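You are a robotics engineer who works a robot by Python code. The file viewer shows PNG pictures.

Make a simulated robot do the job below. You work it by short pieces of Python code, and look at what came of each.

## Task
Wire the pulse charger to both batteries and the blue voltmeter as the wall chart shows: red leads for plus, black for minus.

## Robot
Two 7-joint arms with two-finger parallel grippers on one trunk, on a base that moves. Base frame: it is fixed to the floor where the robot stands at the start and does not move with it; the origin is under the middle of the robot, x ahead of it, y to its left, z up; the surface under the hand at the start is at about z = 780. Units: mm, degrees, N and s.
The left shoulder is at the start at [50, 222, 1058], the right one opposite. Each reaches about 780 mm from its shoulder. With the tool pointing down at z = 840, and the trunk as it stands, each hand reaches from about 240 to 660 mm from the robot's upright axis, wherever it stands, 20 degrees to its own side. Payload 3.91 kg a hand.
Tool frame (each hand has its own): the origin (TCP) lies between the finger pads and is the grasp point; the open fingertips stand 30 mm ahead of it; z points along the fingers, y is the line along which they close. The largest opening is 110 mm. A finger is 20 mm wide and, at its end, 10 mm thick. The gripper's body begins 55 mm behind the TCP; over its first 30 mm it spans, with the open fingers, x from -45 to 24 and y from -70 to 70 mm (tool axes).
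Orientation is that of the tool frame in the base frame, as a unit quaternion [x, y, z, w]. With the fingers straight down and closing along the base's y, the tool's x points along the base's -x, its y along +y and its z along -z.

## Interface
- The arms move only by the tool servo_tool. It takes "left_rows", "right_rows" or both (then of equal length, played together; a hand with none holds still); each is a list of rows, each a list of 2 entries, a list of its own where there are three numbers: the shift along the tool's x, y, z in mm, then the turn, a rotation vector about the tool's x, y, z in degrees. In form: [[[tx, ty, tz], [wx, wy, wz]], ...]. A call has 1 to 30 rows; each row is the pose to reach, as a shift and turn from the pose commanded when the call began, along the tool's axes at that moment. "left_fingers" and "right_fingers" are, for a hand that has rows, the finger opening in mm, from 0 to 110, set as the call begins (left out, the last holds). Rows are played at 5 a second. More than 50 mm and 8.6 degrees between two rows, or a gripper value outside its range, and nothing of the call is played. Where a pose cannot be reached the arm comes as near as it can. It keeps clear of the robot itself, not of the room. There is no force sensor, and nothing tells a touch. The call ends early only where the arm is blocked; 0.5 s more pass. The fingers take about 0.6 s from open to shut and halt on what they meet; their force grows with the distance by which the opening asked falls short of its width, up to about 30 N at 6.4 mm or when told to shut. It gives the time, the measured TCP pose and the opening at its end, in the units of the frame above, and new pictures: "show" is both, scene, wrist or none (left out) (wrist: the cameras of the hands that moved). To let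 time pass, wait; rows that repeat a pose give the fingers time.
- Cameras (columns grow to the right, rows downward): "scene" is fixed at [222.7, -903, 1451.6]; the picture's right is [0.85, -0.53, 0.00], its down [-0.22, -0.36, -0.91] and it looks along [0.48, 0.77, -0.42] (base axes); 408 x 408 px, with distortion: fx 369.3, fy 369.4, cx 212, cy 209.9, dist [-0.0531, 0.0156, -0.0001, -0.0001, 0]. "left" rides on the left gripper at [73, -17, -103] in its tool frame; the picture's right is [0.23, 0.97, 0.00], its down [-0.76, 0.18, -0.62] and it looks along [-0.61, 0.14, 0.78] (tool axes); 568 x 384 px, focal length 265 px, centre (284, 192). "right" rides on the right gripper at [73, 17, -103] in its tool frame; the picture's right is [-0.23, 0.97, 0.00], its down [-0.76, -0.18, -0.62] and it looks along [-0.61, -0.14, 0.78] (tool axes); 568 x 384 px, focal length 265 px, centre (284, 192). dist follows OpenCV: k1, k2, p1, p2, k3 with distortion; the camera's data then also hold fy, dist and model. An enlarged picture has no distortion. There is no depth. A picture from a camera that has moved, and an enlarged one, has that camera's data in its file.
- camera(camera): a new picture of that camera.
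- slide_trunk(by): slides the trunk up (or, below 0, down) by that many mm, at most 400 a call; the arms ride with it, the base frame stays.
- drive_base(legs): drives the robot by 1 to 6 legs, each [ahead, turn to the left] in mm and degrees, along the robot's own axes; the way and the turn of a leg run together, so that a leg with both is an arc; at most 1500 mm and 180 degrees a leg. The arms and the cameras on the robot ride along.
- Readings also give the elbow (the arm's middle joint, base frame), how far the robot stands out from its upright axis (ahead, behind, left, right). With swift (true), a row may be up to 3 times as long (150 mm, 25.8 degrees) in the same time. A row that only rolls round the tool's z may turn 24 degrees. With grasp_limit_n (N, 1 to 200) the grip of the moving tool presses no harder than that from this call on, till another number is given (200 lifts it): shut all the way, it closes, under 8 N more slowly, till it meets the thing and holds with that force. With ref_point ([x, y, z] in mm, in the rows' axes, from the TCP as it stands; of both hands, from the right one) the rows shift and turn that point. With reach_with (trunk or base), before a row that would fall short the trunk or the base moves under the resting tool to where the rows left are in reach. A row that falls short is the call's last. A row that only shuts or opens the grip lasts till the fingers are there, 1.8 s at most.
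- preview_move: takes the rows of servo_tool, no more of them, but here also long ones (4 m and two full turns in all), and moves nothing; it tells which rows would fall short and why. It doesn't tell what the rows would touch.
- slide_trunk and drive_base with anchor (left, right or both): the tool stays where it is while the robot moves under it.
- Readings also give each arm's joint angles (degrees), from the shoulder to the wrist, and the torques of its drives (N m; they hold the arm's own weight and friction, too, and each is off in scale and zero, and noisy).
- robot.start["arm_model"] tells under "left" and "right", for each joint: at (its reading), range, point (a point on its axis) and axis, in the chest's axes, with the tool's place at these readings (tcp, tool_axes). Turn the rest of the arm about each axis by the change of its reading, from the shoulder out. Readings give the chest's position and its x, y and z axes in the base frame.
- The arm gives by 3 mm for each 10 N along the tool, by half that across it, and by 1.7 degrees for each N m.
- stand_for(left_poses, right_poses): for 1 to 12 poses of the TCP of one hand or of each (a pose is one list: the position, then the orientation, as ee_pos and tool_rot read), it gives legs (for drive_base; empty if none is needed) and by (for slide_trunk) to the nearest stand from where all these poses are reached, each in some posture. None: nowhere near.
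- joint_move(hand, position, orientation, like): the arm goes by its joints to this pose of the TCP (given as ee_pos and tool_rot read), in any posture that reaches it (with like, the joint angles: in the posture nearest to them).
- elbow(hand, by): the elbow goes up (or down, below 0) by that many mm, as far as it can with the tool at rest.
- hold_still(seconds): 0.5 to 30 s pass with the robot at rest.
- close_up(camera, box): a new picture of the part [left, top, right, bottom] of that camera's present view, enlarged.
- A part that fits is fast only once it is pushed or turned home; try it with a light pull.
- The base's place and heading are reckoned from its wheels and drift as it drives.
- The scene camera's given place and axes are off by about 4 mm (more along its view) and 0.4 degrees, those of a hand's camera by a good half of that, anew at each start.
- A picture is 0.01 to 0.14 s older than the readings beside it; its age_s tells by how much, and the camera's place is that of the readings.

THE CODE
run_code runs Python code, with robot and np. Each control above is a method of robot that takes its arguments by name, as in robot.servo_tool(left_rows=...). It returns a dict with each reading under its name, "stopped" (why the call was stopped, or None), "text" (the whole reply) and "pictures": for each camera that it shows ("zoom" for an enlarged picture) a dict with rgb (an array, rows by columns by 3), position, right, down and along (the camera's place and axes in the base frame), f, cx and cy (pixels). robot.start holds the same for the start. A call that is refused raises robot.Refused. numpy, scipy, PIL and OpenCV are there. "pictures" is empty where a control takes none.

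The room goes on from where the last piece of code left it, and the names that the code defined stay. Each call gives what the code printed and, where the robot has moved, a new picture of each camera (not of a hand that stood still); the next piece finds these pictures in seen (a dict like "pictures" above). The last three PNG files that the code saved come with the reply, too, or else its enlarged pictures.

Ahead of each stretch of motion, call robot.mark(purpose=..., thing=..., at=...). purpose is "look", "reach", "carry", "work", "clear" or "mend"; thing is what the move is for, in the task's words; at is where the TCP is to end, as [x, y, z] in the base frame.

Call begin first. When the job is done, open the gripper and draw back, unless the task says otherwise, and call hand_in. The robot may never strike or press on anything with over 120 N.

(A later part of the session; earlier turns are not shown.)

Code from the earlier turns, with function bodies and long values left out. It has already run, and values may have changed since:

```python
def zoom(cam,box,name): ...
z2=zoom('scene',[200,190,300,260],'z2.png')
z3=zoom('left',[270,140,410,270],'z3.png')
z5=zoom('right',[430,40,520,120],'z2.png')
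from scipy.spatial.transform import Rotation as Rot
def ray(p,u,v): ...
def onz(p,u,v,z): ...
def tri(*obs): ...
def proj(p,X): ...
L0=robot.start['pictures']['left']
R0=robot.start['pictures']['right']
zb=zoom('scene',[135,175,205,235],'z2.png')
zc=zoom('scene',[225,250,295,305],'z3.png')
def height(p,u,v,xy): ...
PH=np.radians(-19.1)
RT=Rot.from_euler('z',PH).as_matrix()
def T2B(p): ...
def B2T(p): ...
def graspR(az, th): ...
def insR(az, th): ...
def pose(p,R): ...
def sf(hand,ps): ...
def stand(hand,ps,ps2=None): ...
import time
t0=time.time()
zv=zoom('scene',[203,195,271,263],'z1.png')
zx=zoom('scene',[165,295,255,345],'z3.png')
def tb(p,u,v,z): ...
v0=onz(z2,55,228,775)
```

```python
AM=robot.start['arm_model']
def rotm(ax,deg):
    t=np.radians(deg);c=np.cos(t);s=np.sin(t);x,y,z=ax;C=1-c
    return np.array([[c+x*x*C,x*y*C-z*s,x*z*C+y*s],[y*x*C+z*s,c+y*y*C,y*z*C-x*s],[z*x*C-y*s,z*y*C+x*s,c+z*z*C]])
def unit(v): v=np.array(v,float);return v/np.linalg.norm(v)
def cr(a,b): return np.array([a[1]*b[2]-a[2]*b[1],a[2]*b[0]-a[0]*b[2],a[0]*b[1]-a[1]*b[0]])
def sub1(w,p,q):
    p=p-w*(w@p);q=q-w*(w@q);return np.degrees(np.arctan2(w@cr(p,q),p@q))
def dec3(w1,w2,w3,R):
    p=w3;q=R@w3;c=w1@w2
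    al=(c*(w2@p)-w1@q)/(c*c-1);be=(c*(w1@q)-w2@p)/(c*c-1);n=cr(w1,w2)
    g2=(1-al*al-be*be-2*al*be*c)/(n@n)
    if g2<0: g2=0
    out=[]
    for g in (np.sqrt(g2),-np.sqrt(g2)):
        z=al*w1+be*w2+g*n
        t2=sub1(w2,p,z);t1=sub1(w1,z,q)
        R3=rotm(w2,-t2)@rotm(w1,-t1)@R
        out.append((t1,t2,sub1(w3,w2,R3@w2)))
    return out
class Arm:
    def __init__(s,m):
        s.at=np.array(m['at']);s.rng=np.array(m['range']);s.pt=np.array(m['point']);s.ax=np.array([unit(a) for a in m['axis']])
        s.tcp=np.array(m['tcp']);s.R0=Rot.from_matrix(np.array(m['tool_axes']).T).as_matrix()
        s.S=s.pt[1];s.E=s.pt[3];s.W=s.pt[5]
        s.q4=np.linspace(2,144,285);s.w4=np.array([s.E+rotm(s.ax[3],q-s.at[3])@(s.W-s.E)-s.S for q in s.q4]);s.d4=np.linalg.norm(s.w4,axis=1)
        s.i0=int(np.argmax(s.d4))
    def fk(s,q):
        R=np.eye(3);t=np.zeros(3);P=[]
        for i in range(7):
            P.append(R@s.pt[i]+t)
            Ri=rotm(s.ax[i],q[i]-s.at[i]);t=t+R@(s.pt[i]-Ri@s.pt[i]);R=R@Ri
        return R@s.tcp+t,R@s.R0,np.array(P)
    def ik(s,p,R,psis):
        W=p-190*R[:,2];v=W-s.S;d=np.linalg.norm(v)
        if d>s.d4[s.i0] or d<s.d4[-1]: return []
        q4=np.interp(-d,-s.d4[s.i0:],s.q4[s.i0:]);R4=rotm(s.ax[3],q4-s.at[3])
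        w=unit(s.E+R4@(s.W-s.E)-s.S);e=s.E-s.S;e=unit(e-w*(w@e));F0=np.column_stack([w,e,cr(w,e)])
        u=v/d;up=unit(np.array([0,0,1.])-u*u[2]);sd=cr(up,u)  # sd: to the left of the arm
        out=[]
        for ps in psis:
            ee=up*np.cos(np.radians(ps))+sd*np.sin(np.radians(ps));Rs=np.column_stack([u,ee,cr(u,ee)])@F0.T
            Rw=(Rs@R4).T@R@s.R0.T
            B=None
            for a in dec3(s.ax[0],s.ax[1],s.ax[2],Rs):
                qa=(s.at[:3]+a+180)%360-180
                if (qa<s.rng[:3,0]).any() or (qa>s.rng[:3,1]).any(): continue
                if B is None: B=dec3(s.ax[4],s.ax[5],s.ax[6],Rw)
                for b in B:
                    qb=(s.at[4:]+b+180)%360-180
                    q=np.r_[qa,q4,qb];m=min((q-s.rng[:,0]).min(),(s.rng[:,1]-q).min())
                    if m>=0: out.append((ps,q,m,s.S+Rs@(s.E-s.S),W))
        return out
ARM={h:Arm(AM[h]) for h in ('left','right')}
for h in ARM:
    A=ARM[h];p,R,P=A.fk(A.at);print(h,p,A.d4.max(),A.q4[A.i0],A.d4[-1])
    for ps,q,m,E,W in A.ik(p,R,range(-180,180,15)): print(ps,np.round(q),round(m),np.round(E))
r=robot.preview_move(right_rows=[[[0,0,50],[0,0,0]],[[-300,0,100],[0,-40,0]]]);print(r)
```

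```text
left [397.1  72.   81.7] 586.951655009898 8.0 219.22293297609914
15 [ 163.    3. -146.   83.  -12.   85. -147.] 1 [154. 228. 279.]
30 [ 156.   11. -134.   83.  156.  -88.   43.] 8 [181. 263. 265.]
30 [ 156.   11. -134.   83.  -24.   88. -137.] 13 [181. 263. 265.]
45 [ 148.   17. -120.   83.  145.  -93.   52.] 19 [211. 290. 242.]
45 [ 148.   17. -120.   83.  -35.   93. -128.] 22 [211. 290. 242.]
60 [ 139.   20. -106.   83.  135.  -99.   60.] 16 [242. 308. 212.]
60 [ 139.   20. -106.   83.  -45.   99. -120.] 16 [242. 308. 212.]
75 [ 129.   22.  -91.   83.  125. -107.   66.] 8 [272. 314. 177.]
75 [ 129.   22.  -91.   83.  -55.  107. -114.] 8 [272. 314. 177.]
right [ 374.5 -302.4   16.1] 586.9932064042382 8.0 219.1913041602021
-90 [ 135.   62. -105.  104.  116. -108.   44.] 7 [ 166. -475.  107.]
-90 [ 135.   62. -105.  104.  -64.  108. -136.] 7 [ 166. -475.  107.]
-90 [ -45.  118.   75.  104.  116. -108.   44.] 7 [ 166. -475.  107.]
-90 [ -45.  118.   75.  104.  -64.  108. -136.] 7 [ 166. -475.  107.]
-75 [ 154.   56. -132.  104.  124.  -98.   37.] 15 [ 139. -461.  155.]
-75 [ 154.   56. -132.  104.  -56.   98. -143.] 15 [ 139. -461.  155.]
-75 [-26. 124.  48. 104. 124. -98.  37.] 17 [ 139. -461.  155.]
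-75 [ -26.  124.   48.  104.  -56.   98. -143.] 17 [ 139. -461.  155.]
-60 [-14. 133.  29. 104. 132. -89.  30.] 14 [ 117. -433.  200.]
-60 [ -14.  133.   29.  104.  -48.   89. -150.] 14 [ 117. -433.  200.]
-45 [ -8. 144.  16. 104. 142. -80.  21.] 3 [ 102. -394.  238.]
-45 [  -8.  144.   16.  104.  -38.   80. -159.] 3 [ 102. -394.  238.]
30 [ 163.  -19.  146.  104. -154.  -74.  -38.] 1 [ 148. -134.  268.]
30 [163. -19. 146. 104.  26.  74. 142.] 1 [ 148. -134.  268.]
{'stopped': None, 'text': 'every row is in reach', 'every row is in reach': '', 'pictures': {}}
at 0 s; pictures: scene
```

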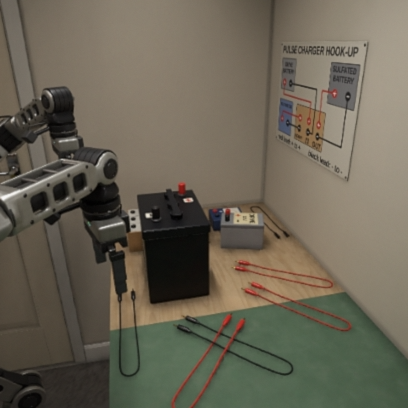

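```python
BOX={ 'table':([419,-1500,700],[1110,690,775],0),'back':([1100,-2000,0],[1300,900,2500],0),'lwall':([-1000,685,0],[1300,900,2500],0),
 'big':([517,72,775],[700,335,1005],0),'handle':([598,125,1000],[642,318,1032],0),'pm':([548,115,1000],[576,143,1050],0),'pp':([644,272,1000],[672,300,1050],0),
 'chg':([476,376,775],[572,564,868],0),'wheel':([572,376,775],[720,564,880],0),'drv':([803,297,775],[953,392,872],-17),'vm':([797,447,775],[932,552,822],0)}
def boxd(P,name):
    lo,hi,ang=BOX[name];lo=np.array(lo,float);hi=np.array(hi,float);c=(lo+hi)/2;h=(hi-lo)/2
    Q=P-c
    if ang: Q=Q@rotm([0,0,1],ang)
    D=np.abs(Q)-h
    return np.linalg.norm(np.maximum(D,0),axis=1)+np.minimum(D.max(axis=1),0)
def envd(P,skip=()): return np.min([boxd(P,n) for n in BOX if n not in skip],axis=0)
def handpts(hand):
    pts=[];rad=[]
    for x in(-45,24):
        for y in(-70,-35,0,35,70):
            for z in(-55,-85,-110): pts.append([x,y,z]);rad.append(0)
    for z in(-125,-160,-190): pts.append([0,0,z]);rad.append(48)
    pts.append([75,17 if hand=='right' else -17,-112]);rad.append(30)
    for y in(-22,22):
        for x in (-12,12):
            pts.append([x,y,-25]);rad.append(0)
    return np.array(pts,float),np.array(rad,float)
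HP={h:handpts(h) for h in ARM}
def armclear(S,E,W):
    t=np.linspace(0,1,7)[:,None]
    P=np.vstack([S+(E-S)*t,E+(W-E)*t]);r=np.r_[[62]*2,[55]*5,[55],[48]*6]
    return (envd(P)-r).min()
def handclear(hand,p,R):
    pts,rad=HP[hand];return (envd(p+pts@R.T)-rad).min()
def chestT(st):  # st=(a,b,heading_table,z)
    return np.array([st[0],st[1],st[3]],float),rotm([0,0,1],st[2])
def solve(hand,st,p,R,psis=None):
    # p,R in table frame
    c,C=chestT(st);A=ARM[hand];hc=handclear(hand,p,R);out=[]
    if psis is None: psis=np.arange(0,181,15)*(1 if hand=='left' else -1)
    cache={}
    for ps,q,m,E,W in A.ik(C.T@(p-c),C.T@R,psis):
        if ps not in cache: cache[ps]=armclear(c+C@A.S,c+C@E,c+C@W)
        out.append((min(m*2,cache[ps]),ps,q,m,cache[ps],hc))
    return sorted(out,key=lambda x:-x[0])
def gR(az,th): return RT.T@graspR(az,th)
def iR(az,th): return RT.T@insR(az,th)
def gpose(c,az,th):
    R=gR(az,th);return np.array([c[0],c[1],783.])-R[:,2]*25+R[:,0]*5,R
def ipose(s,az,th):
    R=iR(az,th);return np.array(s,float)+[0,0,22]-R[:,2]*25+R[:,0]*5,R
def tipc(tip,az): return np.array(tip,float)-36*np.array([np.cos(np.radians(az)),np.sin(np.radians(az))])
def azi(p,a,b):
    A=B2T(onz(p,*a,782));B=B2T(onz(p,*b,782));return A[:2].round(),round(np.degrees(np.arctan2(*(A-B)[1::-1]))),round(np.linalg.norm(A-B))
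PL={'BA1':azi(z5,(415,153),(232,131)),'BA2':azi(z5,(339,282),(165,263)),'BB1':azi(zx,(38,225),(120,258)),'BB2':azi(zx,(76,184),(157,217)),
 'RA1':azi(zx,(302,171),(264,228)),'RA2':azi(zx,(362,192),(325,251)),'RB1':azi(zc,(94,266),(193,305)),'RB2':azi(zc,(131,230),(228,267)),'RC1':azi(zc,(35,142),(134,162)),'RC2':azi(zc,(55,108),(152,126))}
print(PL)
SK={'BIG-':(562,129,1048),'BIG+':(658,286,1048),'OUT-':(503,407,868),'OUT+':(543,407,868),'MET-':(503,531,868),'MET+':(543,531,868),'DRV-':(823,340,893),'DRV+':(837,384,893),'VM-':(823,487,828),'VM+':(825,532,828)}
pts=[B2T(onz(R0,u/2,v/2,777)) for u,v in [(928,135),(780,116),(600,90),(565,97),(550,125),(560,150),(600,161),(760,173),(900,189)]]
print('cable len',sum(np.linalg.norm(a-b) for a,b in zip(pts,pts[1:])),np.round(pts))
def report(hand,st):
    print(hand,st);s=''
    for n,(tip,az,_) in PL.items():
        s+=n+':'
        for th in(45,60,75,90):
            r=solve(hand,st,*gpose(tipc(tip,az),az,th))
            s+=' %d'%min(r[0][0],r[0][5]+10) if r else ' -'
        s+=' | '
    print(s);s=''
    for n,sk in SK.items():
        s+=n+':'
        for az in(-90,-45,0,45,90):
            r=solve(hand,st,*ipose(sk,az,45))
            s+=' %d'%min(r[0][0],r[0][5]+10) if r else ' -'
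        s+=' | '
    print(s)
for st in [(175,0,30,1100),(175,0,60,1100),(175,150,45,1100),(175,150,70,1150),(175,280,45,1100),(175,-100,60,1050)]: report('right',st)
for st in [(175,200,0,1100),(175,250,-30,1100),(175,0,0,1100)]: report('left',st)
```

```text
{'BA1': (array([447., 143.]), 90, 56), 'BA2': (array([485., 143.]), 90, 56), 'BB1': (array([576., -39.]), 138, 55), 'BB2': (array([603.,  -9.]), 137, 56), 'RA1': (array([736., -29.]), 50, 54), 'RA2': (array([765., -55.]), 50, 54), 'RB1': (array([793.,  69.]), 133, 57), 'RB2': (array([821.,  94.]), 133, 56), 'RC1': (array([794., 185.]), 147, 57), 'RC2': (array([815., 216.]), 148, 57)}
cable len 549.5330172880646 [[ 448.   90.  777.]
 [ 447.  -17.  777.]
 [ 443. -142.  777.]
 [ 450. -165.  777.]
 [ 468. -174.  777.]
 [ 484. -165.  777.]
 [ 488. -136.  777.]
 [ 485.  -18.  777.]
 [ 485.   89.  777.]]
right (175, 0, 30, 1100)
BA1: 7 10 10 9 | BA2: -4 -10 -28 -28 | BB1: 46 57 52 38 | BB2: 46 57 44 18 | RA1: 46 55 64 68 | RA2: 46 57 64 68 | RB1: - - 64 54 | RB2: - - - 41 | RC1: - - - - | RC2: - - - - | 
BIG-: - 25 47 14 33 | BIG+: - - 37 56 58 | OUT-: - - - 9 -30 | OUT+: - - - -10 -50 | MET-: - - - - - | MET+: - - - - - | DRV-: - - - -17 - | DRV+: - - - - - | VM-: - - - - - | VM+: - - - - - | 
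right (175, 0, 60, 1100)
BA1: - - - - | BA2: - - - -28 | BB1: 46 44 22 4 | BB2: 46 53 32 16 | RA1: 33 31 39 53 | RA2: 46 46 53 67 | RB1: 46 57 64 55 | RB2: 46 57 64 68 | RC1: - 48 44 27 | RC2: - - 28 30 | 
BIG-: 1 9 4 - - | BIG+: - 3 28 41 58 | OUT-: - - 33 9 -30 | OUT+: - - 13 -10 -50 | MET-: - - - 43 6 | MET+: - - - 35 4 | DRV-: - - -18 -17 56 | DRV+: - - 0 -3 49 | VM-: - - - -38 - | VM+: - - - - - | 
right (175, 150, 45, 1100)
BA1: - - - - | BA2: - - - - | BB1: 46 57 44 20 | BB2: 46 57 44 18 | RA1: 46 53 60 68 | RA2: 46 56 63 68 | RB1: 31 57 64 51 | RB2: - 57 64 48 | RC1: - 19 32 22 | RC2: - - 20 26 | 
BIG-: 7 15 - - 6 | BIG+: - 14 36 18 49 | OUT-: 4 15 30 9 -30 | OUT+: 0 23 13 -10 -50 | MET-: - - 16 50 6 | MET+: - - 25 39 4 | DRV-: - 17 -18 -17 49 | DRV+: - - 8 -3 49 | VM-: - - -9 -32 -1 | VM+: - - - -32 -24 | 
right (175, 150, 70, 1150)
BA1: - - - - | BA2: - - - - | BB1: 15 19 26 29 | BB2: 19 29 36 18 | RA1: 44 52 44 55 | RA2: 46 50 39 59 | RB1: - 40 64 52 | RB2: - 45 64 64 | RC1: - 38 64 46 | RC2: - 29 43 38 | 
BIG-: 8 - - - 4 | BIG+: 10 15 - - 20 | OUT-: 29 26 31 - - | OUT+: 24 25 13 - -50 | MET-: - -4 35 44 6 | MET+: - -4 39 32 4 | DRV-: 16 19 -18 -17 63 | DRV+: - 34 19 -3 75 | VM-: - - -9 -9 -1 | VM+: - - -9 -9 -1 | 
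right (175, 280, 45, 1100)
BA1: 11 - - - | BA2: -4 -10 - - | BB1: 46 50 40 33 | BB2: 43 56 44 18 | RA1: 46 55 50 58 | RA2: 46 57 58 66 | RB1: - 15 48 37 | RB2: - - 28 41 | RC1: - -5 18 35 | RC2: - -27 3 22 | 
BIG-: 12 - - - 19 | BIG+: - 6 0 - 42 | OUT-: 27 38 16 - - | OUT+: 24 32 13 - - | MET-: -49 -4 30 22 6 | MET+: -49 -4 39 25 4 | DRV-: 13 24 -18 -17 55 | DRV+: - 32 14 -3 41 | VM-: - 16 -9 -23 -1 | VM+: - - -9 -22 -1 | 
right (175, -100, 60, 1050)
BA1: - - 7 3 | BA2: - - -28 -28 | BB1: 46 35 19 8 | BB2: 46 48 34 18 | RA1: 13 20 36 57 | RA2: 25 32 46 67 | RB1: 46 57 64 55 | RB2: 46 57 64 68 | RC1: - - 33 12 | RC2: - - - -19 | 
BIG-: - 8 26 16 25 | BIG+: - - 36 56 58 | OUT-: - - 5 9 -30 | OUT+: - - 13 -10 -50 | MET-: - - - - 1 | MET+: - - - - -3 | DRV-: - - -29 -17 38 | DRV+: - - - -3 - | VM-: - - - - - | VM+: - - - - - | 
left (175, 200, 0, 1100)
BA1: - - 6 10 | BA2: - - -28 -28 | BB1: - - - - | BB2: - - - - | RA1: - - - - | RA2: - - - - | RB1: - - - - | RB2: - - - - | RC1: - - - - | RC2: - - - - | 
BIG-: 65 42 45 5 - | BIG+: 34 38 49 42 6 | OUT-: 5 - - - -30 | OUT+: 12 7 - -10 -63 | MET-: -49 -4 - - 6 | MET+: -49 -4 - - 4 | DRV-: - 31 -32 -8 - | DRV+: - 55 12 -10 - | VM-: - 2 -9 -4 - | VM+: - -5 -9 -6 - | 
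left (175, 250, -30, 1100)
BA1: 0 4 10 10 | BA2: -20 -10 -28 -28 | BB1: - - - -23 | BB2: - - - -22 | RA1: - - - - | RA2: - - - - | RB1: - - - - | RB2: - - - - | RC1: - - - -22 | RC2: - - - -19 | 
BIG-: 32 11 45 26 2 | BIG+: 29 12 12 29 - | OUT-: 6 - - - -30 | OUT+: 17 - - - -63 | MET-: -49 -4 - - - | MET+: -49 -4 - - 2 | DRV-: 42 31 -32 -1 16 | DRV+: 39 31 12 4 18 | VM-: -5 2 -9 -4 -1 | VM+: -50 -5 -9 -6 -1 | 
left (175, 0, 0, 1100)
BA1: 11 10 10 10 | BA2: 5 -10 -28 -28 | BB1: - - 10 18 | BB2: - - 8 6 | RA1: - -8 3 -9 | RA2: - - - - | RB1: - - - - | RB2: - - - - | RC1: - - - - | RC2: - - - - | 
BIG-: 64 15 7 35 20 | BIG+: 48 65 39 39 20 | OUT-: 42 55 4 - -30 | OUT+: 42 55 13 -10 -63 | MET-: -49 -4 52 20 6 | MET+: -49 -4 55 32 4 | DRV-: - 31 -32 -5 - | DRV+: - 55 12 -11 - | VM-: - - -9 -4 - | VM+: - - -9 -6 - |
at 0 s; pictures: none, as the robot has not moved
```

```python
FL=np.diag([-1.,-1,1])
def gp(c,az,th,opt='A',z=783.):
    R=gR(az,th);p=np.array([c[0],c[1],z])-R[:,2]*25+R[:,0]*5
    return p,(R if opt=='A' else R@FL)
def ip(s,az,th,opt='A',up=22):
    R=iR(az,th);p=np.array(s,float)+[0,0,up]-R[:,2]*25+R[:,0]*5
    return p,(R if opt=='A' else R@FL)
def best(hand,st,p,R):
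    r=solve(hand,st,p,R)
    return (min(r[0][0],r[0][5]+10),r[0]) if r else (-999,None)
t0=time.time()
for n in ['RC2','RC1']:
  tip,az,_=PL[n]
  for th,opt in [(45,'A'),(55,'A'),(60,'B'),(70,'B')]:
    res=[]
    for b in(-50,0,50,100,150,200,250):
      for h in(60,75,90):
        for z in(1058,1120,1180):
            s,r=best('right',(178,b,h,z),*gp(tipc(tip,az),az-10,th,opt))
            if r: res.append((round(s),b,h,z,int(r[1]),np.round(r[2]).astype(int).tolist()))
    res.sort(key=lambda x:-x[0]);print(n,th,opt);[print('   ',x) for x in res[:4]]
print(time.time()-t0)
```

```text
RC2 45 A
    (32, 0, 75, 1058, -90, [39, 75, -43, 33, 128, -95, 68])
    (22, -50, 75, 1058, -90, [61, 65, -65, 18, 129, -97, 66])
    (21, -50, 90, 1058, -90, [-22, 78, 19, 29, 128, -97, 66])
    (9, 50, 75, 1058, -60, [63, 85, -95, 39, 155, -91, 58])
RC2 55 A
    (49, -50, 75, 1058, -90, [56, 73, -61, 39, 121, -88, 77])
    (47, 0, 75, 1058, -75, [60, 83, -78, 48, 134, -83, 73])
    (46, 100, 75, 1180, -30, [50, 78, -113, 33, -6, 77, -137])
    (42, 50, 75, 1180, -30, [58, 71, -122, 29, -4, 77, -134])
RC2 60 B
    (49, -50, 75, 1058, -75, [79, 76, -96, 45, 131, -80, -102])
    (49, -50, 90, 1120, -30, [-41, 95, -20, 44, -6, 70, 55])
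    (49, 0, 75, 1120, -60, [71, 79, -105, 46, -37, 73, 68])
    (49, 0, 90, 1180, -30, [-7, 85, -55, 38, -8, 70, 48])
RC2 70 B
    (42, -50, 75, 1058, -75, [89, 78, -106, 55, 120, -76, -92])
    (42, -50, 75, 1120, -60, [85, 72, -118, 48, 134, -67, -100])
    (42, -50, 75, 1180, -60, [65, 66, -101, 37, 134, -66, -106])
    (42, -50, 90, 1058, -30, [-5, 108, -54, 61, -15, 62, 66])
RC1 45 A
    (46, -50, 60, 1058, -60, [81, 52, -115, 26, -20, 88, -114])
    (46, -50, 75, 1058, -75, [47, 82, -66, 46, -37, 85, -109])
    (46, -50, 75, 1120, -60, [54, 74, -89, 35, -23, 82, -120])
    (46, -50, 90, 1058, -60, [90, 104, -122, 49, -25, 84, -118])
RC1 55 A
    (55, -50, 60, 1058, -75, [82, 58, -101, 41, -44, 81, -102])
    (55, -50, 60, 1120, -60, [77, 51, -113, 30, -30, 78, -112])
    (55, -50, 75, 1058, -75, [60, 85, -78, 57, -46, 78, -101])
    (55, -50, 75, 1120, -75, [37, 78, -58, 49, -47, 75, -107])
RC1 60 B
    (58, -50, 60, 1058, -75, [85, 59, -103, 46, -49, 78, 82])
    (58, -50, 60, 1120, -75, [73, 54, -95, 38, 130, -76, -104])
    (58, -50, 75, 1058, -75, [76, 86, -94, 61, -51, 76, 83])
    (58, -50, 75, 1120, -75, [39, 80, -60, 55, 127, -72, -102])
RC1 70 B
    (63, -50, 75, 1180, -60, [63, 76, -100, 55, 130, -59, -100])
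    (63, -50, 90, 1120, -15, [-17, 108, -57, 68, 2, 51, 53])
    (63, -50, 90, 1180, -30, [5, 95, -67, 61, -17, 50, 61])
    (63, 0, 75, 1120, -45, [-34, 101, -11, 70, -35, 55, 75])
9.225481271743774
at 0 s; pictures: none, as the robot has not moved
```

```python
print([tb(z3,u,v,840) for u,v in [(135,290),(283,315),(205,255),(215,320)]],[tb(z3,u,v,790) for u,v in [(128,235),(350,345),(128,165)]],tb(z3,228,55,775))
print(tb(zv,42,290,775),tb(zv,42,228,790))
BOX['wheel']=([572,376,775],[725,564,850],0)
t0=time.time()
def scan(hand,st,cands):
    b=(-999,)
    for key,(p,R) in cands:
        s,r=best(hand,st,p,R)
        if s>b[0]: b=(round(s),key,int(r[1]))
    return b
for st in [(172,-30,80,1100),(172,20,80,1140),(172,58,75,1160),(172,100,75,1180),(172,140,75,1180),(172,200,85,1180),(172,280,90,1120)]:
    print(st)
    for th,opt in[(45,'A'),(50,'A'),(65,'B')]:
        s='   %d%s '%(th,opt)
        for n in['RC2','RC1','RB2']:
            tip,az,_=PL[n];s+=n+str(scan('right',st,[(d,gp(tipc(tip,az),az+d,th,opt)) for d in(0,-15)]))+' '
        for n in['VM+','DRV+','MET+']:
            s+=n+str(scan('right',st,[(a,ip(SK[n],a,th,opt)) for a in(-20,0,20,40,60,80)]))+' '
        print(s)
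print(time.time()-t0)
```

```text
[array([665., 411., 840.]), array([628., 526., 840.]), array([606., 434., 840.]), array([661., 484., 840.])] [array([660., 402., 790.]), array([670., 650., 790.]), array([599., 363., 790.])] [489. 375. 775.]
[765. 361. 775.] [776. 411. 790.]
(172, -30, 80, 1100)
   45A RC2(21, -15, -75) RC1(46, -15, -60) RB2(46, -15, -15) VM+(-6, 80, -45) DRV+(58, 80, -60) MET+(46, 20, -60) 
   50A RC2(37, -15, -75) RC1(52, -15, -45) RB2(52, 0, -30) VM+(-6, 80, -45) DRV+(57, 80, -45) MET+(45, 20, -60) 
   65B RC2(45, -15, -75) RC1(60, -15, -45) RB2(60, -15, -45) VM+(-23, 80, -45) DRV+(39, 80, -30) MET+(29, 0, -60) 
(172, 20, 80, 1140)
   45A RC2(-7, -15, -30) RC1(46, -15, -60) RB2(46, -15, 0) VM+(14, 80, -60) DRV+(58, 80, -45) MET+(45, 0, -60) 
   50A RC2(30, -15, -30) RC1(52, -15, -75) RB2(52, 0, -15) VM+(9, 80, -45) DRV+(57, 80, -45) MET+(43, 20, -60) 
   65B RC2(47, -15, -60) RC1(60, -15, -30) RB2(60, -15, -15) VM+(-10, 80, -45) DRV+(42, 80, -30) MET+(24, 0, -180) 
(172, 58, 75, 1160)
   45A RC2(-999,) RC1(44, -15, -30) RB2(46, -15, -15) VM+(17, 0, -45) DRV+(58, 80, -45) MET+(46, 0, -60) 
   50A RC2(24, -15, -30) RC1(52, -15, -45) RB2(52, -15, -105) VM+(9, 80, -45) DRV+(57, 80, -45) MET+(42, 20, -60) 
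   65B RC2(47, -15, -60) RC1(60, -15, -45) RB2(60, -15, -15) VM+(-5, 0, -45) DRV+(43, 80, -30) MET+(20, 60, -180) 
(172, 100, 75, 1180)
   45A RC2(-999,) RC1(28, -15, -15) RB2(-999,) VM+(20, 0, -60) DRV+(58, 80, -45) MET+(42, 0, -60) 
   50A RC2(17, -15, -15) RC1(46, -15, -30) RB2(52, -15, -15) VM+(9, 80, -60) DRV+(57, 80, -45) MET+(41, 40, -180) 
   65B RC2(47, -15, -45) RC1(60, -15, -30) RB2(60, -15, -15) VM+(11, 0, -45) DRV+(43, 80, -15) MET+(26, 0, -180) 
(172, 140, 75, 1180)
   45A RC2(-999,) RC1(18, -15, 0) RB2(-999,) VM+(34, -20, -60) DRV+(58, 80, -45) MET+(44, 40, -75) 
   50A RC2(12, -15, -15) RC1(43, -15, -15) RB2(-999,) VM+(26, -20, -60) DRV+(57, 80, -30) MET+(44, 40, -180) 
   65B RC2(44, -15, -60) RC1(60, -15, -15) RB2(60, -15, 0) VM+(11, 0, -45) DRV+(43, 80, -15) MET+(22, 0, -180) 
(172, 200, 85, 1180)
   45A RC2(-999,) RC1(-999,) RB2(-999,) VM+(34, -20, -60) DRV+(55, 80, -15) MET+(30, -20, -60) 
   50A RC2(-999,) RC1(-999,) RB2(-999,) VM+(26, -20, -60) DRV+(57, 80, -15) MET+(30, 20, -180) 
   65B RC2(16, -15, -75) RC1(21, -15, -60) RB2(7, -15, -60) VM+(11, 0, -60) DRV+(43, 80, 0) MET+(20, 40, -180) 
(172, 280, 90, 1120)
   45A RC2(-999,) RC1(-999,) RB2(-999,) VM+(34, -20, -30) DRV+(34, 80, 0) MET+(15, -20, -45) 
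   50A RC2(-999,) RC1(-999,) RB2(-999,) VM+(26, -20, -30) DRV+(37, 80, 0) MET+(11, -20, -60) 
   65B RC2(17, -15, -45) RC1(17, -15, -45) RB2(-999,) VM+(11, 0, -30) DRV+(38, 80, 0) MET+(-3, 0, -180) 
7.428634881973267
at 0 s; pictures: none, as the robot has not moved
```

```python
def show(r):
    for k in ['stopped','clock','right_ee_pos','right_tool_rot','right_opening','right_joint angles','right_elbow','left_ee_pos','robot x, y, heading','chest position','stands out']:
        if k in r: print(k,r[k])
robot.mark(purpose='reach',thing='red lead',at=[float(x) for x in T2B([840,160,900])])
r=robot.slide_trunk(by=100)
r=robot.drive_base(legs=[[186,0],[0,26]]);show(r);print(r['text'])
LAST=r
```

```text
stopped None
clock 4.9
right_ee_pos [652.8, -111.1, 1173.9]
right_tool_rot [-0.22, 0.975, 0.0, 0.001]
right_opening 110.2
right_joint angles [-17.5, 129.2, 35.9, 103.6, -50.9, 92.5, -147.1]
right_elbow [491.0, -345.5, 1339.9]
left_ee_pos [511.2, 236.8, 1239.7]
robot x, y, heading [182.7, 2.3, 25.6]
chest position [185.2, 0.5, 1155.8]
stands out [442.0, 293.0, 377.0, 520.0]
clock: 4.9
left_ee_pos: [511.2, 236.8, 1239.7]
left_tool_rot: [-0.222, 0.975, 0.0, -0.001]
left_opening: 110.0
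left_joint angles: [122.4, 21.3, -81.4, 82.5, 119.4, -112.4, 69.5]
left_joint torques: [10.61, 0.97, 4.46, -3.21, 0.04, -0.01, 0.18]
left_elbow: [309.1, 405.7, 1312.5]
right_ee_pos: [652.8, -111.1, 1173.9]
right_tool_rot: [-0.22, 0.975, 0.0, 0.001]
right_opening: 110.2
right_joint angles: [-17.5, 129.2, 35.9, 103.6, -50.9, 92.5, -147.1]
right_joint torques: [5.44, 9.35, 5.65, -2.72, 0.03, 0.05, 0.02]
right_elbow: [491.0, -345.5, 1339.9]
trunk travel left (down, up): [-398.0, 85.0]
robot x, y, heading: [182.7, 2.3, 25.6]
stands out: [442.0, 293.0, 377.0, 520.0]
chest position: [185.2, 0.5, 1155.8]
chest axes: [[0.9017, 0.4323, 0.0], [-0.4323, 0.9017, -0.0002], [-0.0001, 0.0002, 1.0]]
at 5 s; pictures: scene, right, left
```

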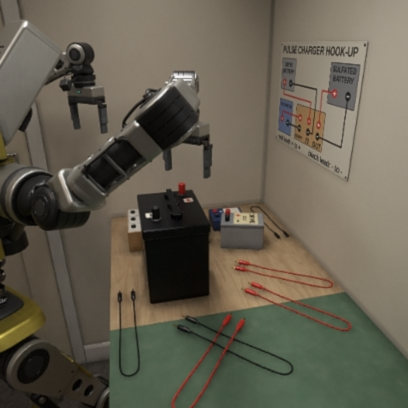

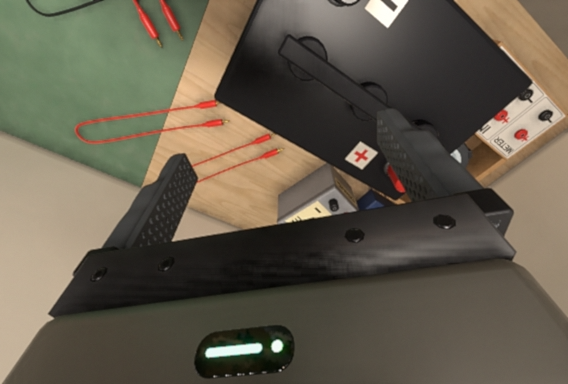

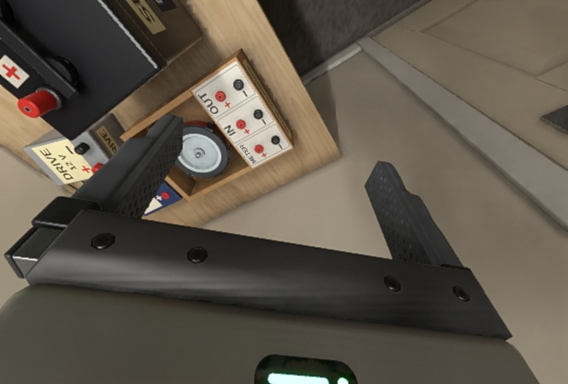

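```python
R1=seen['right'];L1=seen['left'];S1=seen['scene']
l1=zoom('left',[100,40,340,230],'z1.png')
r1=zoom('right',[410,40,568,200],'z2.png')
l2=zoom('left',[0,70,200,220],'z3.png')
```

```text
z1.png (384, 568, 3) {'position': array([ 454.3,  189.8, 1344.2]), 'right': array([-0.63,  0.78, -0.  ]), 'down': array([0.61, 0.49, 0.62]), 'along': array([ 0.49,  0.39, -0.78]), 'f': 536.4, 'cx': 413.3, 'cy': 307.2, 'age_s': 0.053}
z2.png (384, 568, 3) {'position': array([ 581. , -126.4, 1277.9]), 'right': array([-0.21,  0.98, -0.  ]), 'down': array([0.76, 0.17, 0.62]), 'along': array([ 0.61,  0.13, -0.78]), 'f': 636.9, 'cx': -113.6, 'cy': 364.8, 'age_s': 0.04}
z3.png (384, 568, 3) {'position': array([ 454.3,  189.8, 1344.2]), 'right': array([-0.63,  0.78, -0.  ]), 'down': array([0.61, 0.49, 0.62]), 'along': array([ 0.49,  0.39, -0.78]), 'f': 679.4, 'cx': 727.0, 'cy': 312.3, 'age_s': 0.053}
at 5 s; pictures: z1.png, z2.png, z3.png
```

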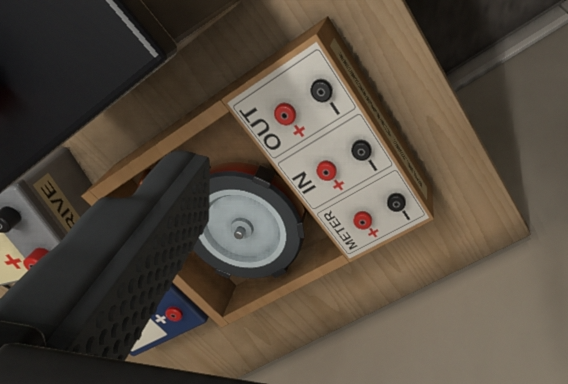

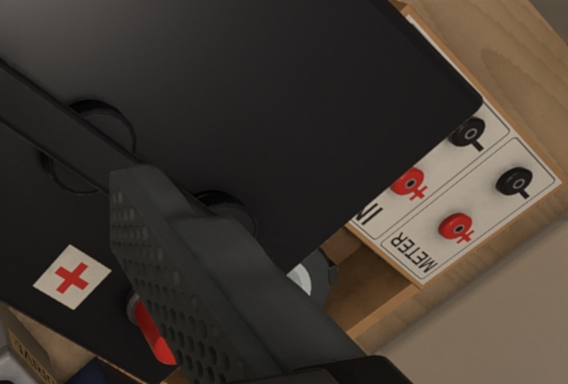

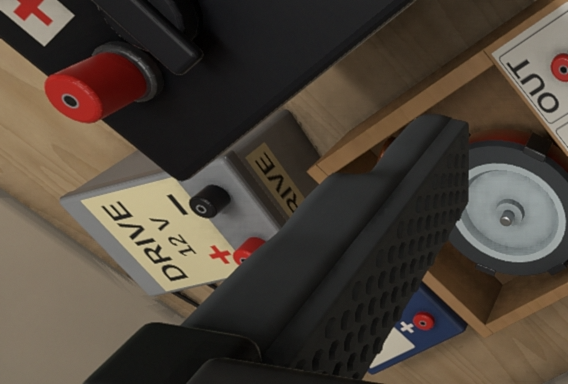

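```python
def tt(*o):
    X,e=tri(*o);return np.round(B2T(X),1),np.round(e,1)
print('MET+',tt((l1,362,221),(r1,457,228)),tt((l1,362,221),(z3,366,286)))
print('MET-',tt((l1,397,204),(r1,517,182)))
print('IN+',tt((l1,325,172),(r1,409,183)),tt((l1,325,172),(z3,299,253)))
print('IN-',tt((l1,361,151),(r1,470,133)),tt((l1,361,151),(z3,340,216)))
print('OUT',tt((l1,285,115),(z3,228,215)),tt((l1,322,91),(z3,267,176)))
print('corner',tt((l1,433,217),(r1,562,182)))
print('tray',[tb(l1,u,v,858) for u,v in[(324,32),(433,217),(222,326),(82,194),(222,101),(351,262)]])
print('hub',tt((l1,239,232),(z3,215,322)))
print('VM+',tt((l2,425,322),(zv,71,90)))
print('DRV-',tt((l2,200,208),(zv,145,120)),'DRV+',tt((l2,243,256),(zv,148,87)))
print('BIG+',tt((l2,70,101),(zb,272,78)))
print('big corners',tt((l1,166,58),(r1,485,103)),tb(l2,182,182,1003),tb(R1,214,96,1003))
print('table corner',tb(l1,529,234,775),tb(l1,400,0,775),tb(l1,240,378,775))
print('RC tips',tt((R1,279,150),(zc,55,108)),tt((R1,273,135),(zc,35,142)),'RB',tt((R1,229,122),(zc,131,230)))
print(B2T([182.7,2.3,0]))
for n,(u,v) in dict(knee=(100,395),hip=(30,365),body=(42,310)).items(): print(n,[B2T(onz(S1,u,v,z)).round() for z in (300,500,700)])
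```

```text
MET+ (array([555.5, 529.9, 859.2]), array([1.4, 1.4])) (array([550.4, 527.8, 869.1]), array([2.7, 2.7]))
MET- (array([514.8, 533.2, 857.2]), array([2., 2.]))
IN+ (array([554. , 467. , 860.5]), array([1.6, 1.6])) (array([550.1, 466.7, 868.7]), array([2.3, 2.3]))
IN- (array([513.2, 468.8, 859.6]), array([1.2, 1.2])) (array([510.1, 468.4, 866.9]), array([2.1, 2.1]))
OUT (array([548. , 405.6, 867.3]), array([1.7, 1.7])) (array([508.1, 406.7, 866.6]), array([1.3, 1.3]))
corner (array([495.5, 571.3, 846.1]), array([0.9, 0.9]))
tray [array([481., 371., 858.]), array([493., 566., 858.]), array([781., 558., 858.]), array([775., 359., 858.]), array([592., 367., 858.]), array([597., 566., 858.])]
hub (array([673.3, 482.5, 841.6]), array([10.2, 10.2]))
VM+ (array([826.2, 521.8, 836. ]), array([7.2, 7.2]))
DRV- (array([824. , 333.2, 901.6]), array([6.4, 6.4])) DRV+ (array([836.9, 376. , 901.4]), array([5.6, 5.6]))
BIG+ (array([ 659.9,  270.6, 1055.9]), array([6.2, 6.2]))
big corners (array([ 531.1,  319.2, 1009.7]), array([1., 1.])) [ 719.  318. 1003.] [ 708.   58. 1003.]
table corner [427. 689. 775.] [424. 395. 775.] [903. 688. 775.]
RC tips (array([819.7, 203.6, 794.7]), array([9.6, 9.6])) (array([799.9, 177.4, 790.8]), array([8.6, 8.6])) RB (array([825.3,  91.7, 786.8]), array([6., 6.]))
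[171.89  61.96   0.  ]
knee [array([319., 191., 300.]), array([352.,  23., 500.]), array([ 384., -146.,  700.])]
hip [array([ 44., 390., 300.]), array([124., 187., 500.]), array([204., -17., 700.])]
body [array([ 33., 728., 300.]), array([115., 466., 500.]), array([197., 204., 700.])]
at 5 s; pictures: none, as the robot has not moved
```

```python
BOX['chg']=([483,365,775],[598,570,866],0);BOX['wheel']=([598,360,775],[782,566,858],0)
BOX['big']=([520,62,775],[712,326,1008],0);BOX['pp']=([645,260,1000],[677,296,1056],0);BOX['pm']=([548,110,1000],[580,143,1056],0)
BOX['drv']=([803,292,775],[953,390,878],-17);BOX['vm']=([797,440,775],[932,550,828],0)
robot.mark(purpose='reach',thing='red lead',at=[float(x) for x in T2B([840,160,900])])
r=robot.drive_base(legs=[[0,30.5]]);show(r);LAST=r
def standof(r):
    c=B2T(r['chest position']);ax=np.array(r['chest axes'][0]);return (c[0],c[1],np.degrees(np.arctan2(ax[1],ax[0]))+19.1,c[2])
print(standof(r))
```

```text
stopped None
clock 7.1
right_ee_pos [645.9, 137.1, 1173.3]
right_tool_rot [-0.466, 0.885, 0.0, 0.0]
right_opening 110.2
right_joint angles [-17.4, 129.1, 35.9, 103.6, -50.9, 92.6, -147.1]
right_elbow [624.1, -145.9, 1336.7]
left_ee_pos [350.1, 368.4, 1239.3]
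robot x, y, heading [189.5, 3.3, 55.5]
chest position [185.2, 0.4, 1155.8]
stands out [442.0, 293.0, 377.0, 520.0]
(np.float64(174.87365137198304), np.float64(60.97873445579305), np.float64(74.73135281276156), np.float64(1155.8))
at 7 s; pictures: scene, right, left
```

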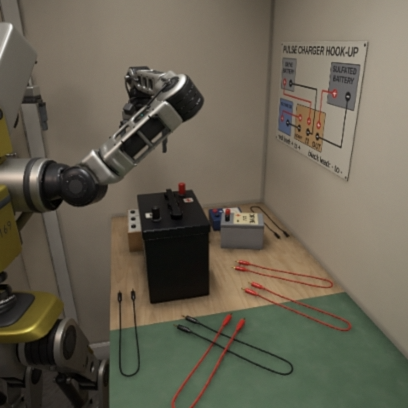

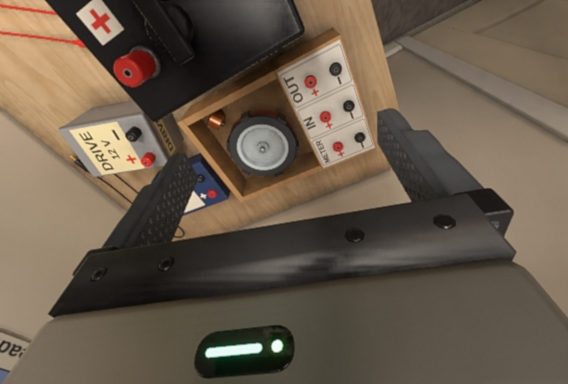

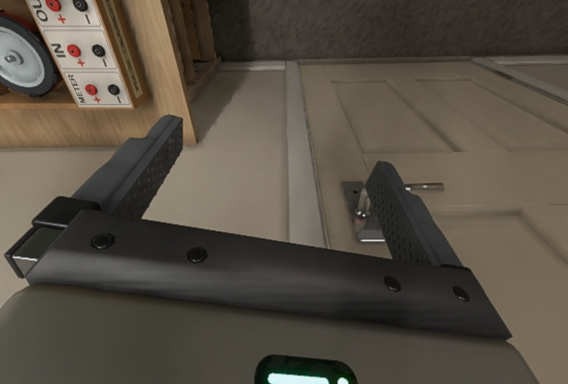

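```python
R2=seen['right'];S2=seen['scene']
f1=zoom('right',[120,140,230,240],'z1.png')
f2=zoom('right',[355,95,470,200],'z2.png')
```

```text
z1.png (384, 568, 3) {'position': array([ 590.6,   87.3, 1278.5]), 'right': array([-0.67,  0.74, -0.  ]), 'down': array([0.58, 0.53, 0.62]), 'along': array([ 0.46,  0.42, -0.78]), 'f': 1019.1, 'cx': 702.6, 'cy': 199.7, 'age_s': 0.034}
z2.png (384, 568, 3) {'position': array([ 590.6,   87.3, 1278.5]), 'right': array([-0.67,  0.74, -0.  ]), 'down': array([0.58, 0.53, 0.62]), 'along': array([ 0.46,  0.42, -0.78]), 'f': 970.6, 'cx': -185.9, 'cy': 354.7, 'age_s': 0.034}
at 7 s; pictures: z1.png, z2.png
```

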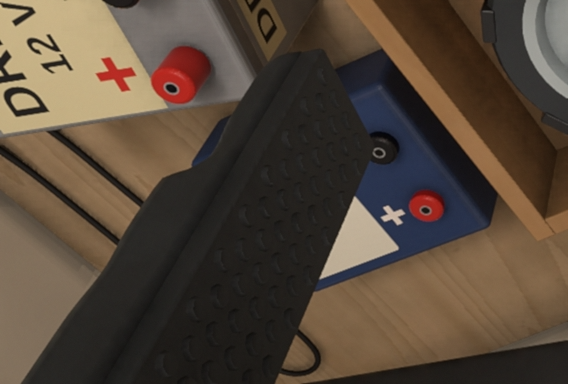

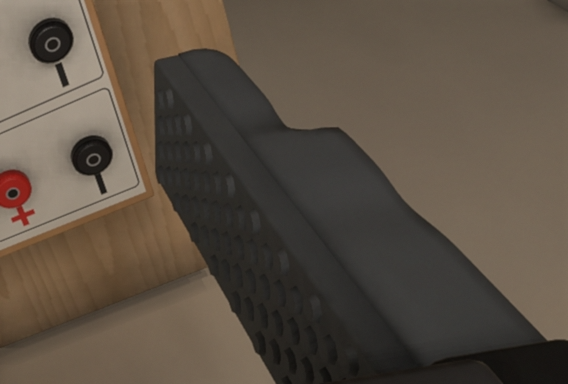

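```python
def toolpose(r,hand): return np.array(r[hand+'_ee_pos'],float),Rot.from_quat(r[hand+'_tool_rot']).as_matrix()
p,R=toolpose(LAST,'right')
Cc=np.column_stack([R2['right'],R2['down'],R2['along']])
print('cam in tool',R.T@(R2['position']-p),'\n',np.round(R.T@Cc,4).tolist())
def tool_ray(pic,u,v,p,R):
    o,d=ray(pic,u,v);return R.T@(o-p),R.T@d
for pic,u,v,y in[(f1,323,50,-55.1),(f1,372,143,-55.1),(f2,156,60,55.1),(f2,157,180,55.1)]:
    o,d=tool_ray(pic,u,v,p,R);print(o+d*(y-o[1])/d[1],'| z=30:',o+d*(30-o[2])/d[2])
for pic,u,v in[(f1,275,58),(f1,162,178),(f2,222,52),(f2,285,127),(f2,338,128),(f2,412,208),(f2,540,340)]:
    o,d=tool_ray(pic,u,v,p,R);print(o+d*(10-o[0])/d[0])
L2=seen['left']
a=zoom('right',[270,40,390,180],'z1.png');b=zoom('left',[30,0,150,110],'z2.png');c=zoom('right',[40,30,240,230],'z3.png')
r2a,l2a,r2c=a,b,c
```

```text
cam in tool [  72.35   17.42 -105.2 ] 
 [[-0.2273, -0.7613, -0.6072], [0.9738, -0.1764, -0.1436], [0.0023, -0.624, 0.7815]]
[ 10.36 -55.1   26.46] | z=30: [  8.7  -57.05  30.  ]
[ -6.84 -55.1   26.29] | z=30: [ -9.07 -57.14  30.  ]
[ 4.41 55.1  39.55] | z=30: [ 8.89 52.61 30.  ]
[-17.   55.1  40. ] | z=30: [-10.84  52.51  30.  ]
[ 10.   -63.63  28.  ]
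[ 10.   -69.59  -0.01]
[10.   60.38 25.72]
[10.   60.25  2.28]
[10.   65.21 -0.34]
[ 10.    65.05 -18.68]
[ 10.    65.25 -40.65]
z1.png (384, 568, 3) {'position': array([ 590.6,   87.3, 1278.5]), 'right': array([-0.67,  0.74, -0.  ]), 'down': array([0.58, 0.53, 0.62]), 'along': array([ 0.46,  0.42, -0.78]), 'f': 727.9, 'cx': 157.8, 'cy': 416.9, 'age_s': 0.034}
z2.png (384, 568, 3) {'position': array([ 322.6,  300.2, 1344.8]), 'right': array([-0.93,  0.36, -0.  ]), 'down': array([0.28, 0.73, 0.62]), 'along': array([ 0.23,  0.58, -0.78]), 'f': 926.5, 'cx': 961.2, 'cy': 670.3, 'age_s': 0.047}
z3.png (384, 568, 3) {'position': array([ 590.6,   87.3, 1278.5]), 'right': array([-0.67,  0.74, -0.  ]), 'down': array([0.58, 0.53, 0.62]), 'along': array([ 0.46,  0.42, -0.78]), 'f': 509.6, 'cx': 545.3, 'cy': 311.0, 'age_s': 0.034}
at 7 s; pictures: z1.png, z2.png, z3.png
```

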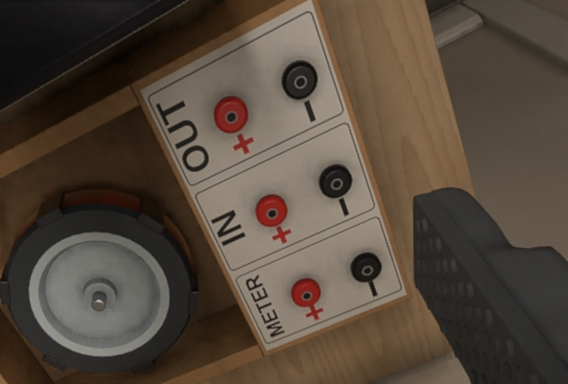

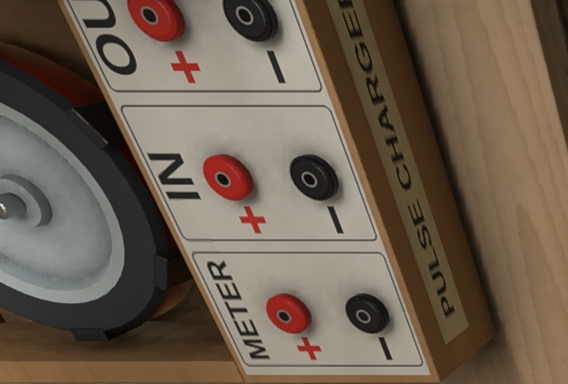

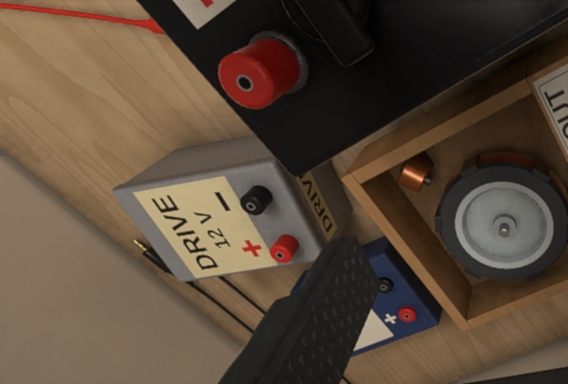

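```python
r=robot.camera(camera='right');print(r['text']);print({k:v for k,v in r['pictures']['right'].items() if k!='rgb'})
print(repr(R2['right']),R2['right'].tolist(),R2['position'].tolist())
for h,P in(('right',R0),('left',L0)):
    p,R=toolpose(robot.start,h);Cc=np.column_stack([P['right'],P['down'],P['along']])
    print(h,R.T@(P['position']-p),np.round(R.T@Cc,4).tolist(),robot.start[h+'_tool_rot'])
for n,(a,b) in {'OUT+':((231,117),(149,15)),'OUT-':((301,81),(246,16)),'IN+':((272,213),(222,180)),'IN-':((336,184),(310,179)),'MET+':((306,296),(284,316)),'MET-':((367,271),(364,315))}.items():
    print(n,tt((r2a,*a),(l2a,*b)))
print('VM+',tt((l2,425,322),(f1,426,211)),'DRV-',tt((l2,200,208),(r2c,252,206)),'DRV+',tt((l2,243,256),(f1,171,88)),'BIG+',tt((l2,70,101),(r2c,244,83)))
```

```text
taken
{'position': array([ 590.6,   87.3, 1278.5]), 'right': array([-0.67,  0.74, -0.  ]), 'down': array([0.58, 0.53, 0.62]), 'along': array([ 0.46,  0.42, -0.78]), 'f': 265.4, 'cx': 284.0, 'cy': 192.0, 'age_s': 0.034}
array([-0.67,  0.74, -0.  ]) [-0.6743, 0.7385, -0.0023] [590.6, 87.3, 1278.5]
right [  72.63   18.06 -102.81] [[-0.2274, -0.762, -0.6063], [0.9739, -0.1758, -0.1443], [0.0034, -0.6233, 0.7819]] [0.001, 1.0, 0.001, 0.001]
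left [  73.2  -16.2 -103.5] [[0.2265, -0.7619, -0.6068], [0.974, 0.1773, 0.1409], [0.0002, -0.6229, 0.7823]] [0.0, 1.0, 0.0, 0.0]
OUT+ (array([553.2, 402.2, 862.9]), array([1.6, 1.6]))
OUT- (array([512.6, 403.8, 861.9]), array([1.9, 1.9]))
IN+ (array([555.3, 464.7, 863. ]), array([2.2, 2.2]))
IN- (array([515.4, 466.5, 861.2]), array([1.8, 1.8]))
MET+ (array([557.9, 527.6, 861.8]), array([2., 2.]))
MET- (array([517.4, 529. , 861.4]), array([1.7, 1.7]))
VM+ (array([857.8, 533.8, 811. ]), array([1., 1.])) DRV- (array([839. , 332.9, 894.4]), array([1.9, 1.9])) DRV+ (array([860.7, 378.9, 886.7]), array([0.2, 0.2])) BIG+ (array([ 667.7,  268.9, 1055.8]), array([2.2, 2.2]))
at 7 s; pictures: none, as the robot has not moved
```

```python
from scipy.spatial.transform import Slerp
from scipy.interpolate import PchipInterpolator
def mount(hand):
    s=1 if hand=='right' else -1
    al=unit([-73,-17*s,94]);rt=unit([-17*s,73,0]);return np.array([73,17.*s,-103]),np.column_stack([rt,cr(al,rt),al])
CAL={'right':[np.array([0.,2.7,-2.9]),np.zeros(3)],'left':[np.zeros(3),np.zeros(3)]}
def pic_tool(pic,hand='right'):
    t,M=mount(hand);Cc=Rot.from_matrix(np.column_stack([pic['right'],pic['down'],pic['along']])).as_matrix()
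    R=Cc@M.T;return B2T(pic['position']-R@t),RT.T@R
def cam(pic,hand='right',cal=None):
    # corrected camera in table frame
    dt,dr=cal or CAL[hand];t,M=mount(hand);p,R=pic_tool(pic,hand);C=R@Rot.from_rotvec(np.radians(dr)).as_matrix()@M
    return dict(position=p+R@(t+dt),right=C[:,0],down=C[:,1],along=C[:,2],f=pic['f'],cx=pic['cx'],cy=pic['cy'],rgb=pic['rgb'])
STATE={}
def upd(r):
    global LAST
    if 'right_ee_pos' in r: LAST=r
    return r
def cur(hand='right'):
    p,R=toolpose(LAST,hand);return B2T(p),RT.T@R
def path(wps,vmax=42,wmax=7.6,ease=True,n=None):
    # wps: list of (p,R), first = start. smooth spline, returns poses per row
    P=np.array([w[0] for w in wps],float);Rs=Rot.from_matrix([w[1] for w in wps])
    d=np.maximum(np.linalg.norm(np.diff(P,axis=0),axis=1)/vmax,np.degrees((Rs[1:]*Rs[:-1].inv()).magnitude())/wmax)+1e-3
    s=np.r_[0,np.cumsum(d)];fp=PchipInterpolator(s,P);fr=Slerp(s,Rs)
    N=n or max(1,int(np.ceil(s[-1]+(1 if ease and s[-1]>1.5 else 0))))
    while True:
        w=np.ones(N)
        if ease and N>2: w[0]=0.6;w[-1]=0.45
        u=np.minimum(np.cumsum(w)/w.sum()*s[-1],s[-1]);pp=fp(u);rr=fr(u)
        a=np.linalg.norm(np.diff(np.vstack([P[0],pp]),axis=0),axis=1).max()
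        al=Rot.concatenate([Rs[0],rr]);b=np.degrees((al[1:]*al[:-1].inv()).magnitude()).max()
        if a<48.5 and b<8.4: break
        N+=1
    return [(pp[i],rr[i].as_matrix()) for i in range(N)]
def torows(poses,p0,R0):
    return [[[float(x) for x in R0.T@(p-p0)],[float(x) for x in np.degrees(Rot.from_matrix(R0.T@R).as_rotvec())]] for p,R in poses]
def jac(A,q):
    R=np.eye(3);t=np.zeros(3);P=[];X=[]
    for i in range(7):
        P.append(R@A.pt[i]+t);X.append(R@A.ax[i])
        Ri=rotm(A.ax[i],q[i]-A.at[i]);t=t+R@(A.pt[i]-Ri@A.pt[i]);R=R@Ri
    p=R@A.tcp+t
    return p,R@A.R0,np.array([np.r_[cr(X[i],p-P[i])/300,X[i]] for i in range(7)]).T,np.array(P)
def simulate(hand,poses,q=None,st=None,verbose=True,k=0.03):
    A=ARM[hand];q=np.array(LAST[hand+'_joint angles'] if q is None else q,float);st=st or standof(LAST);c,C=chestT(st);out=[]
    mid=A.rng.mean(1);half=(A.rng[:,1]-A.rng[:,0])/2
    for i,(p,R) in enumerate(poses):
        pt=C.T@(p-c);Rt=C.T@R
        for it in range(10):
            pc,Rc,J,P=jac(A,q);e=np.r_[(pt-pc)/300,Rot.from_matrix(Rt@Rc.T).as_rotvec()]
            Ji=J.T@np.linalg.inv(J@J.T+1e-3*np.eye(6));x=(q-mid)/half
            g=-k*x**7*(it<6)
            q=np.clip(q+np.degrees(Ji@e*0.7+(np.eye(7)-Ji@J)@g),A.rng[:,0],A.rng[:,1])
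        pc,Rc,J,P=jac(A,q);err=np.linalg.norm(pt-pc);ea=np.degrees(Rot.from_matrix(Rt@Rc.T).magnitude())
        ac=armclear(c+C@P[1],c+C@P[3],c+C@P[5]);hc=handclear(hand,p,R);m=min((q-A.rng[:,0]).min(),(A.rng[:,1]-q).min())
        out.append((q.copy(),err,ea,ac,hc,m))
        if verbose and (i%verbose==0 or i==len(poses)-1): print(i,p.round(),q.round(),'err %.0f %.0f arm %.0f hand %.0f lim %.0f'%(err,ea,ac,hc,m),(c+C@P[3]).round())
    return out
def preview(hand,poses):
    p0,R0=cur(hand);idx=np.unique(np.linspace(0,len(poses)-1,min(30,len(poses))).round().astype(int))
    return robot.preview_move(**{hand+'_rows':torows([poses[i] for i in idx],p0,R0)})['text']
def go(hand,poses,fingers=None,**kw):
    i=0
    while i<len(poses):
        n=len(poses)-i;m=n if n<=30 else int(np.ceil(n/np.ceil(n/30)))
        p0,R0=cur(hand);a={hand+'_rows':torows(poses[i:i+m],p0,R0)}
        if fingers is not None: a[hand+'_fingers']=fingers
        r=upd(robot.servo_tool(**a,**kw));i+=m
        p,R=cur(hand);pe,Re=poses[i-1]
        print('t',r['clock'],'stop',r['stopped'],'at',p.round(1),'err',(p-pe).round(1),'%.1f'%np.degrees(Rot.from_matrix(R@Re.T).magnitude()),'open',r[hand+'_opening'],'q',r[hand+'_joint angles'],'elb',B2T(r[hand+'_elbow']).round(),'chest z',r['chest position'][2])
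        if r['stopped']: print(r['text']);break
    return r
def mark(purpose,thing,p): robot.mark(purpose=purpose,thing=thing,at=[float(x) for x in T2B(p)])
c2=cam(R2);print(cur(),pic_tool(R2)[0])
g=gp(tipc([800,182],147),137,45,'A',787)
pre=(g[0]+[8,-8,90],g[1])
p0,R0_=cur()
mid=(np.array([760,200,1130.]),Slerp([0,1],Rot.from_matrix([R0_,g[1]]))(0.6).as_matrix())
PP=path([(p0,R0_),mid,pre])
o=simulate('right',PP+path([pre,g]),verbose=2);print(len(PP),preview('right',PP+[g]))
print([(int(x[1]),x[2].round(),round(x[4])) for x in solve('right',standof(LAST),*g)])
```

```text
(array([ 565.48,  340.9 , 1173.3 ]), array([[-0.26, -0.96,  0.  ],
       [-0.96,  0.26,  0.  ],
       [ 0.  ,  0.  , -1.  ]])) [ 565.53  341.57 1175.55]
0 [ 579.  331. 1173.] [ -16.  126.   34.  103.  -51.   94. -145.] err 0 0 arm 114 hand 151 lim 21 [ 646.   52. 1328.]
2 [ 622.  298. 1170.] [  -9.  117.   28.  100.  -52.  101. -140.] err 0 0 arm 110 hand 136 lim 14 [ 664.   20. 1295.]
4 [ 662.  269. 1164.] [  -0.  109.   20.   96.  -53.  107. -133.] err 0 0 arm 107 hand 127 lim 8 [ 676.   -4. 1260.]
6 [ 700.  242. 1154.] [  11.  102.   11.   90.  -56.  113. -126.] err 0 0 arm 101 hand 127 lim 2 [ 685.  -19. 1222.]
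8 [ 734.  217. 1142.] [  32.   99.  -11.   83.  -56.  115. -122.] err 0 0 arm 99 hand 132 lim 0 [ 684.  -34. 1204.]
10 [ 766.  196. 1126.] [  35.  105.  -26.   75.  -49.  110. -122.] err 0 0 arm 106 hand 144 lim 5 [ 675.  -50. 1223.]
12 [ 794.  178. 1082.] [  36.  107.  -42.   69.  -41.  103. -122.] err 0 0 arm 107 hand 127 lim 12 [ 672.  -56. 1224.]
14 [ 820.  161. 1008.] [  36.  104.  -58.   62.  -33.   94. -124.] err 0 0 arm 104 hand 103 lim 21 [ 678.  -50. 1207.]
16 [844. 147. 919.] [  34.   95.  -72.   49.  -21.   89. -127.] err 0 0 arm 87 hand 102 lim 26 [ 690.  -26. 1165.]
18 [847. 146. 881.] [  31.   89.  -75.   42.  -17.   88. -129.] err 0 0 arm 74 hand 103 lim 27 [ 694.  -12. 1139.]
20 [842. 152. 821.] [  29.   80.  -76.   32.  -15.   87. -134.] err 0 0 arm 32 hand 54 lim 28 [ 692.   11. 1095.]
21 [841. 153. 808.] [  28.   77.  -76.   29.  -15.   88. -135.] err 0 0 arm 17 hand 40 lim 27 [ 690.   19. 1082.]
18 every row is in reach
[(-15, array([  57.,   75., -134.,   29.,   15.,   88., -142.]), 20), (-30, array([  45.,   77., -107.,   29.,    0.,   88., -139.]), 19), (-45, array([  28.,   77.,  -77.,   29.,  -14.,   88., -135.]), 17), (-60, array([ 15.,  75., -49.,  29., 151., -89.,  49.]), 15), (-60, array([  15.,   75.,  -49.,   29.,  -29.,   89., -131.]), 15), (-75, array([  7.,  72., -27.,  29., 137., -92.,  52.]), 11), (-75, array([   7.,   72.,  -27.,   29.,  -43.,   92., -128.]), 11), (-90, array([  3.,  69.,  -9.,  29., 122., -95.,  54.]), 7), (-90, array([   3.,   69.,   -9.,   29.,  -58.,   95., -126.]), 7), (-105, array([  3.,  65.,   6.,  29., 108., -98.,  56.]), 1), (-105, array([   3.,   65.,    6.,   29.,  -72.,   98., -124.]), 1), (-120, array([   5.,   62.,   19.,   29.,   93., -102.,   56.]), -4), (-120, array([   5.,   62.,   19.,   29.,  -87.,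  102., -124.]), -4), (-135, array([   8.,   58.,   31.,   29.,   79., -105.,   56.]), -11), (-135, array([   8.,   58.,   31.,   29., -101.,  105., -124.]), -11), (-150, array([  12.,   56.,   42.,   29.,   64., -109.,   55.]), -22), (-150, array([  12.,   56.,   42.,   29., -116.,  109., -125.]), -22), (-165, array([  16.,   53.,   53.,   29.,   49., -112.,   53.]), -35), (-165, array([  16.,   53.,   53.,   29., -131.,  112., -127.]), -35), (-180, array([  21.,   51.,   63.,   29.,   33., -115.,   49.]), -49), (-180, array([  21.,   51.,   63.,   29., -147.,  115., -131.]), -49)]
at 7 s; pictures: scene
```

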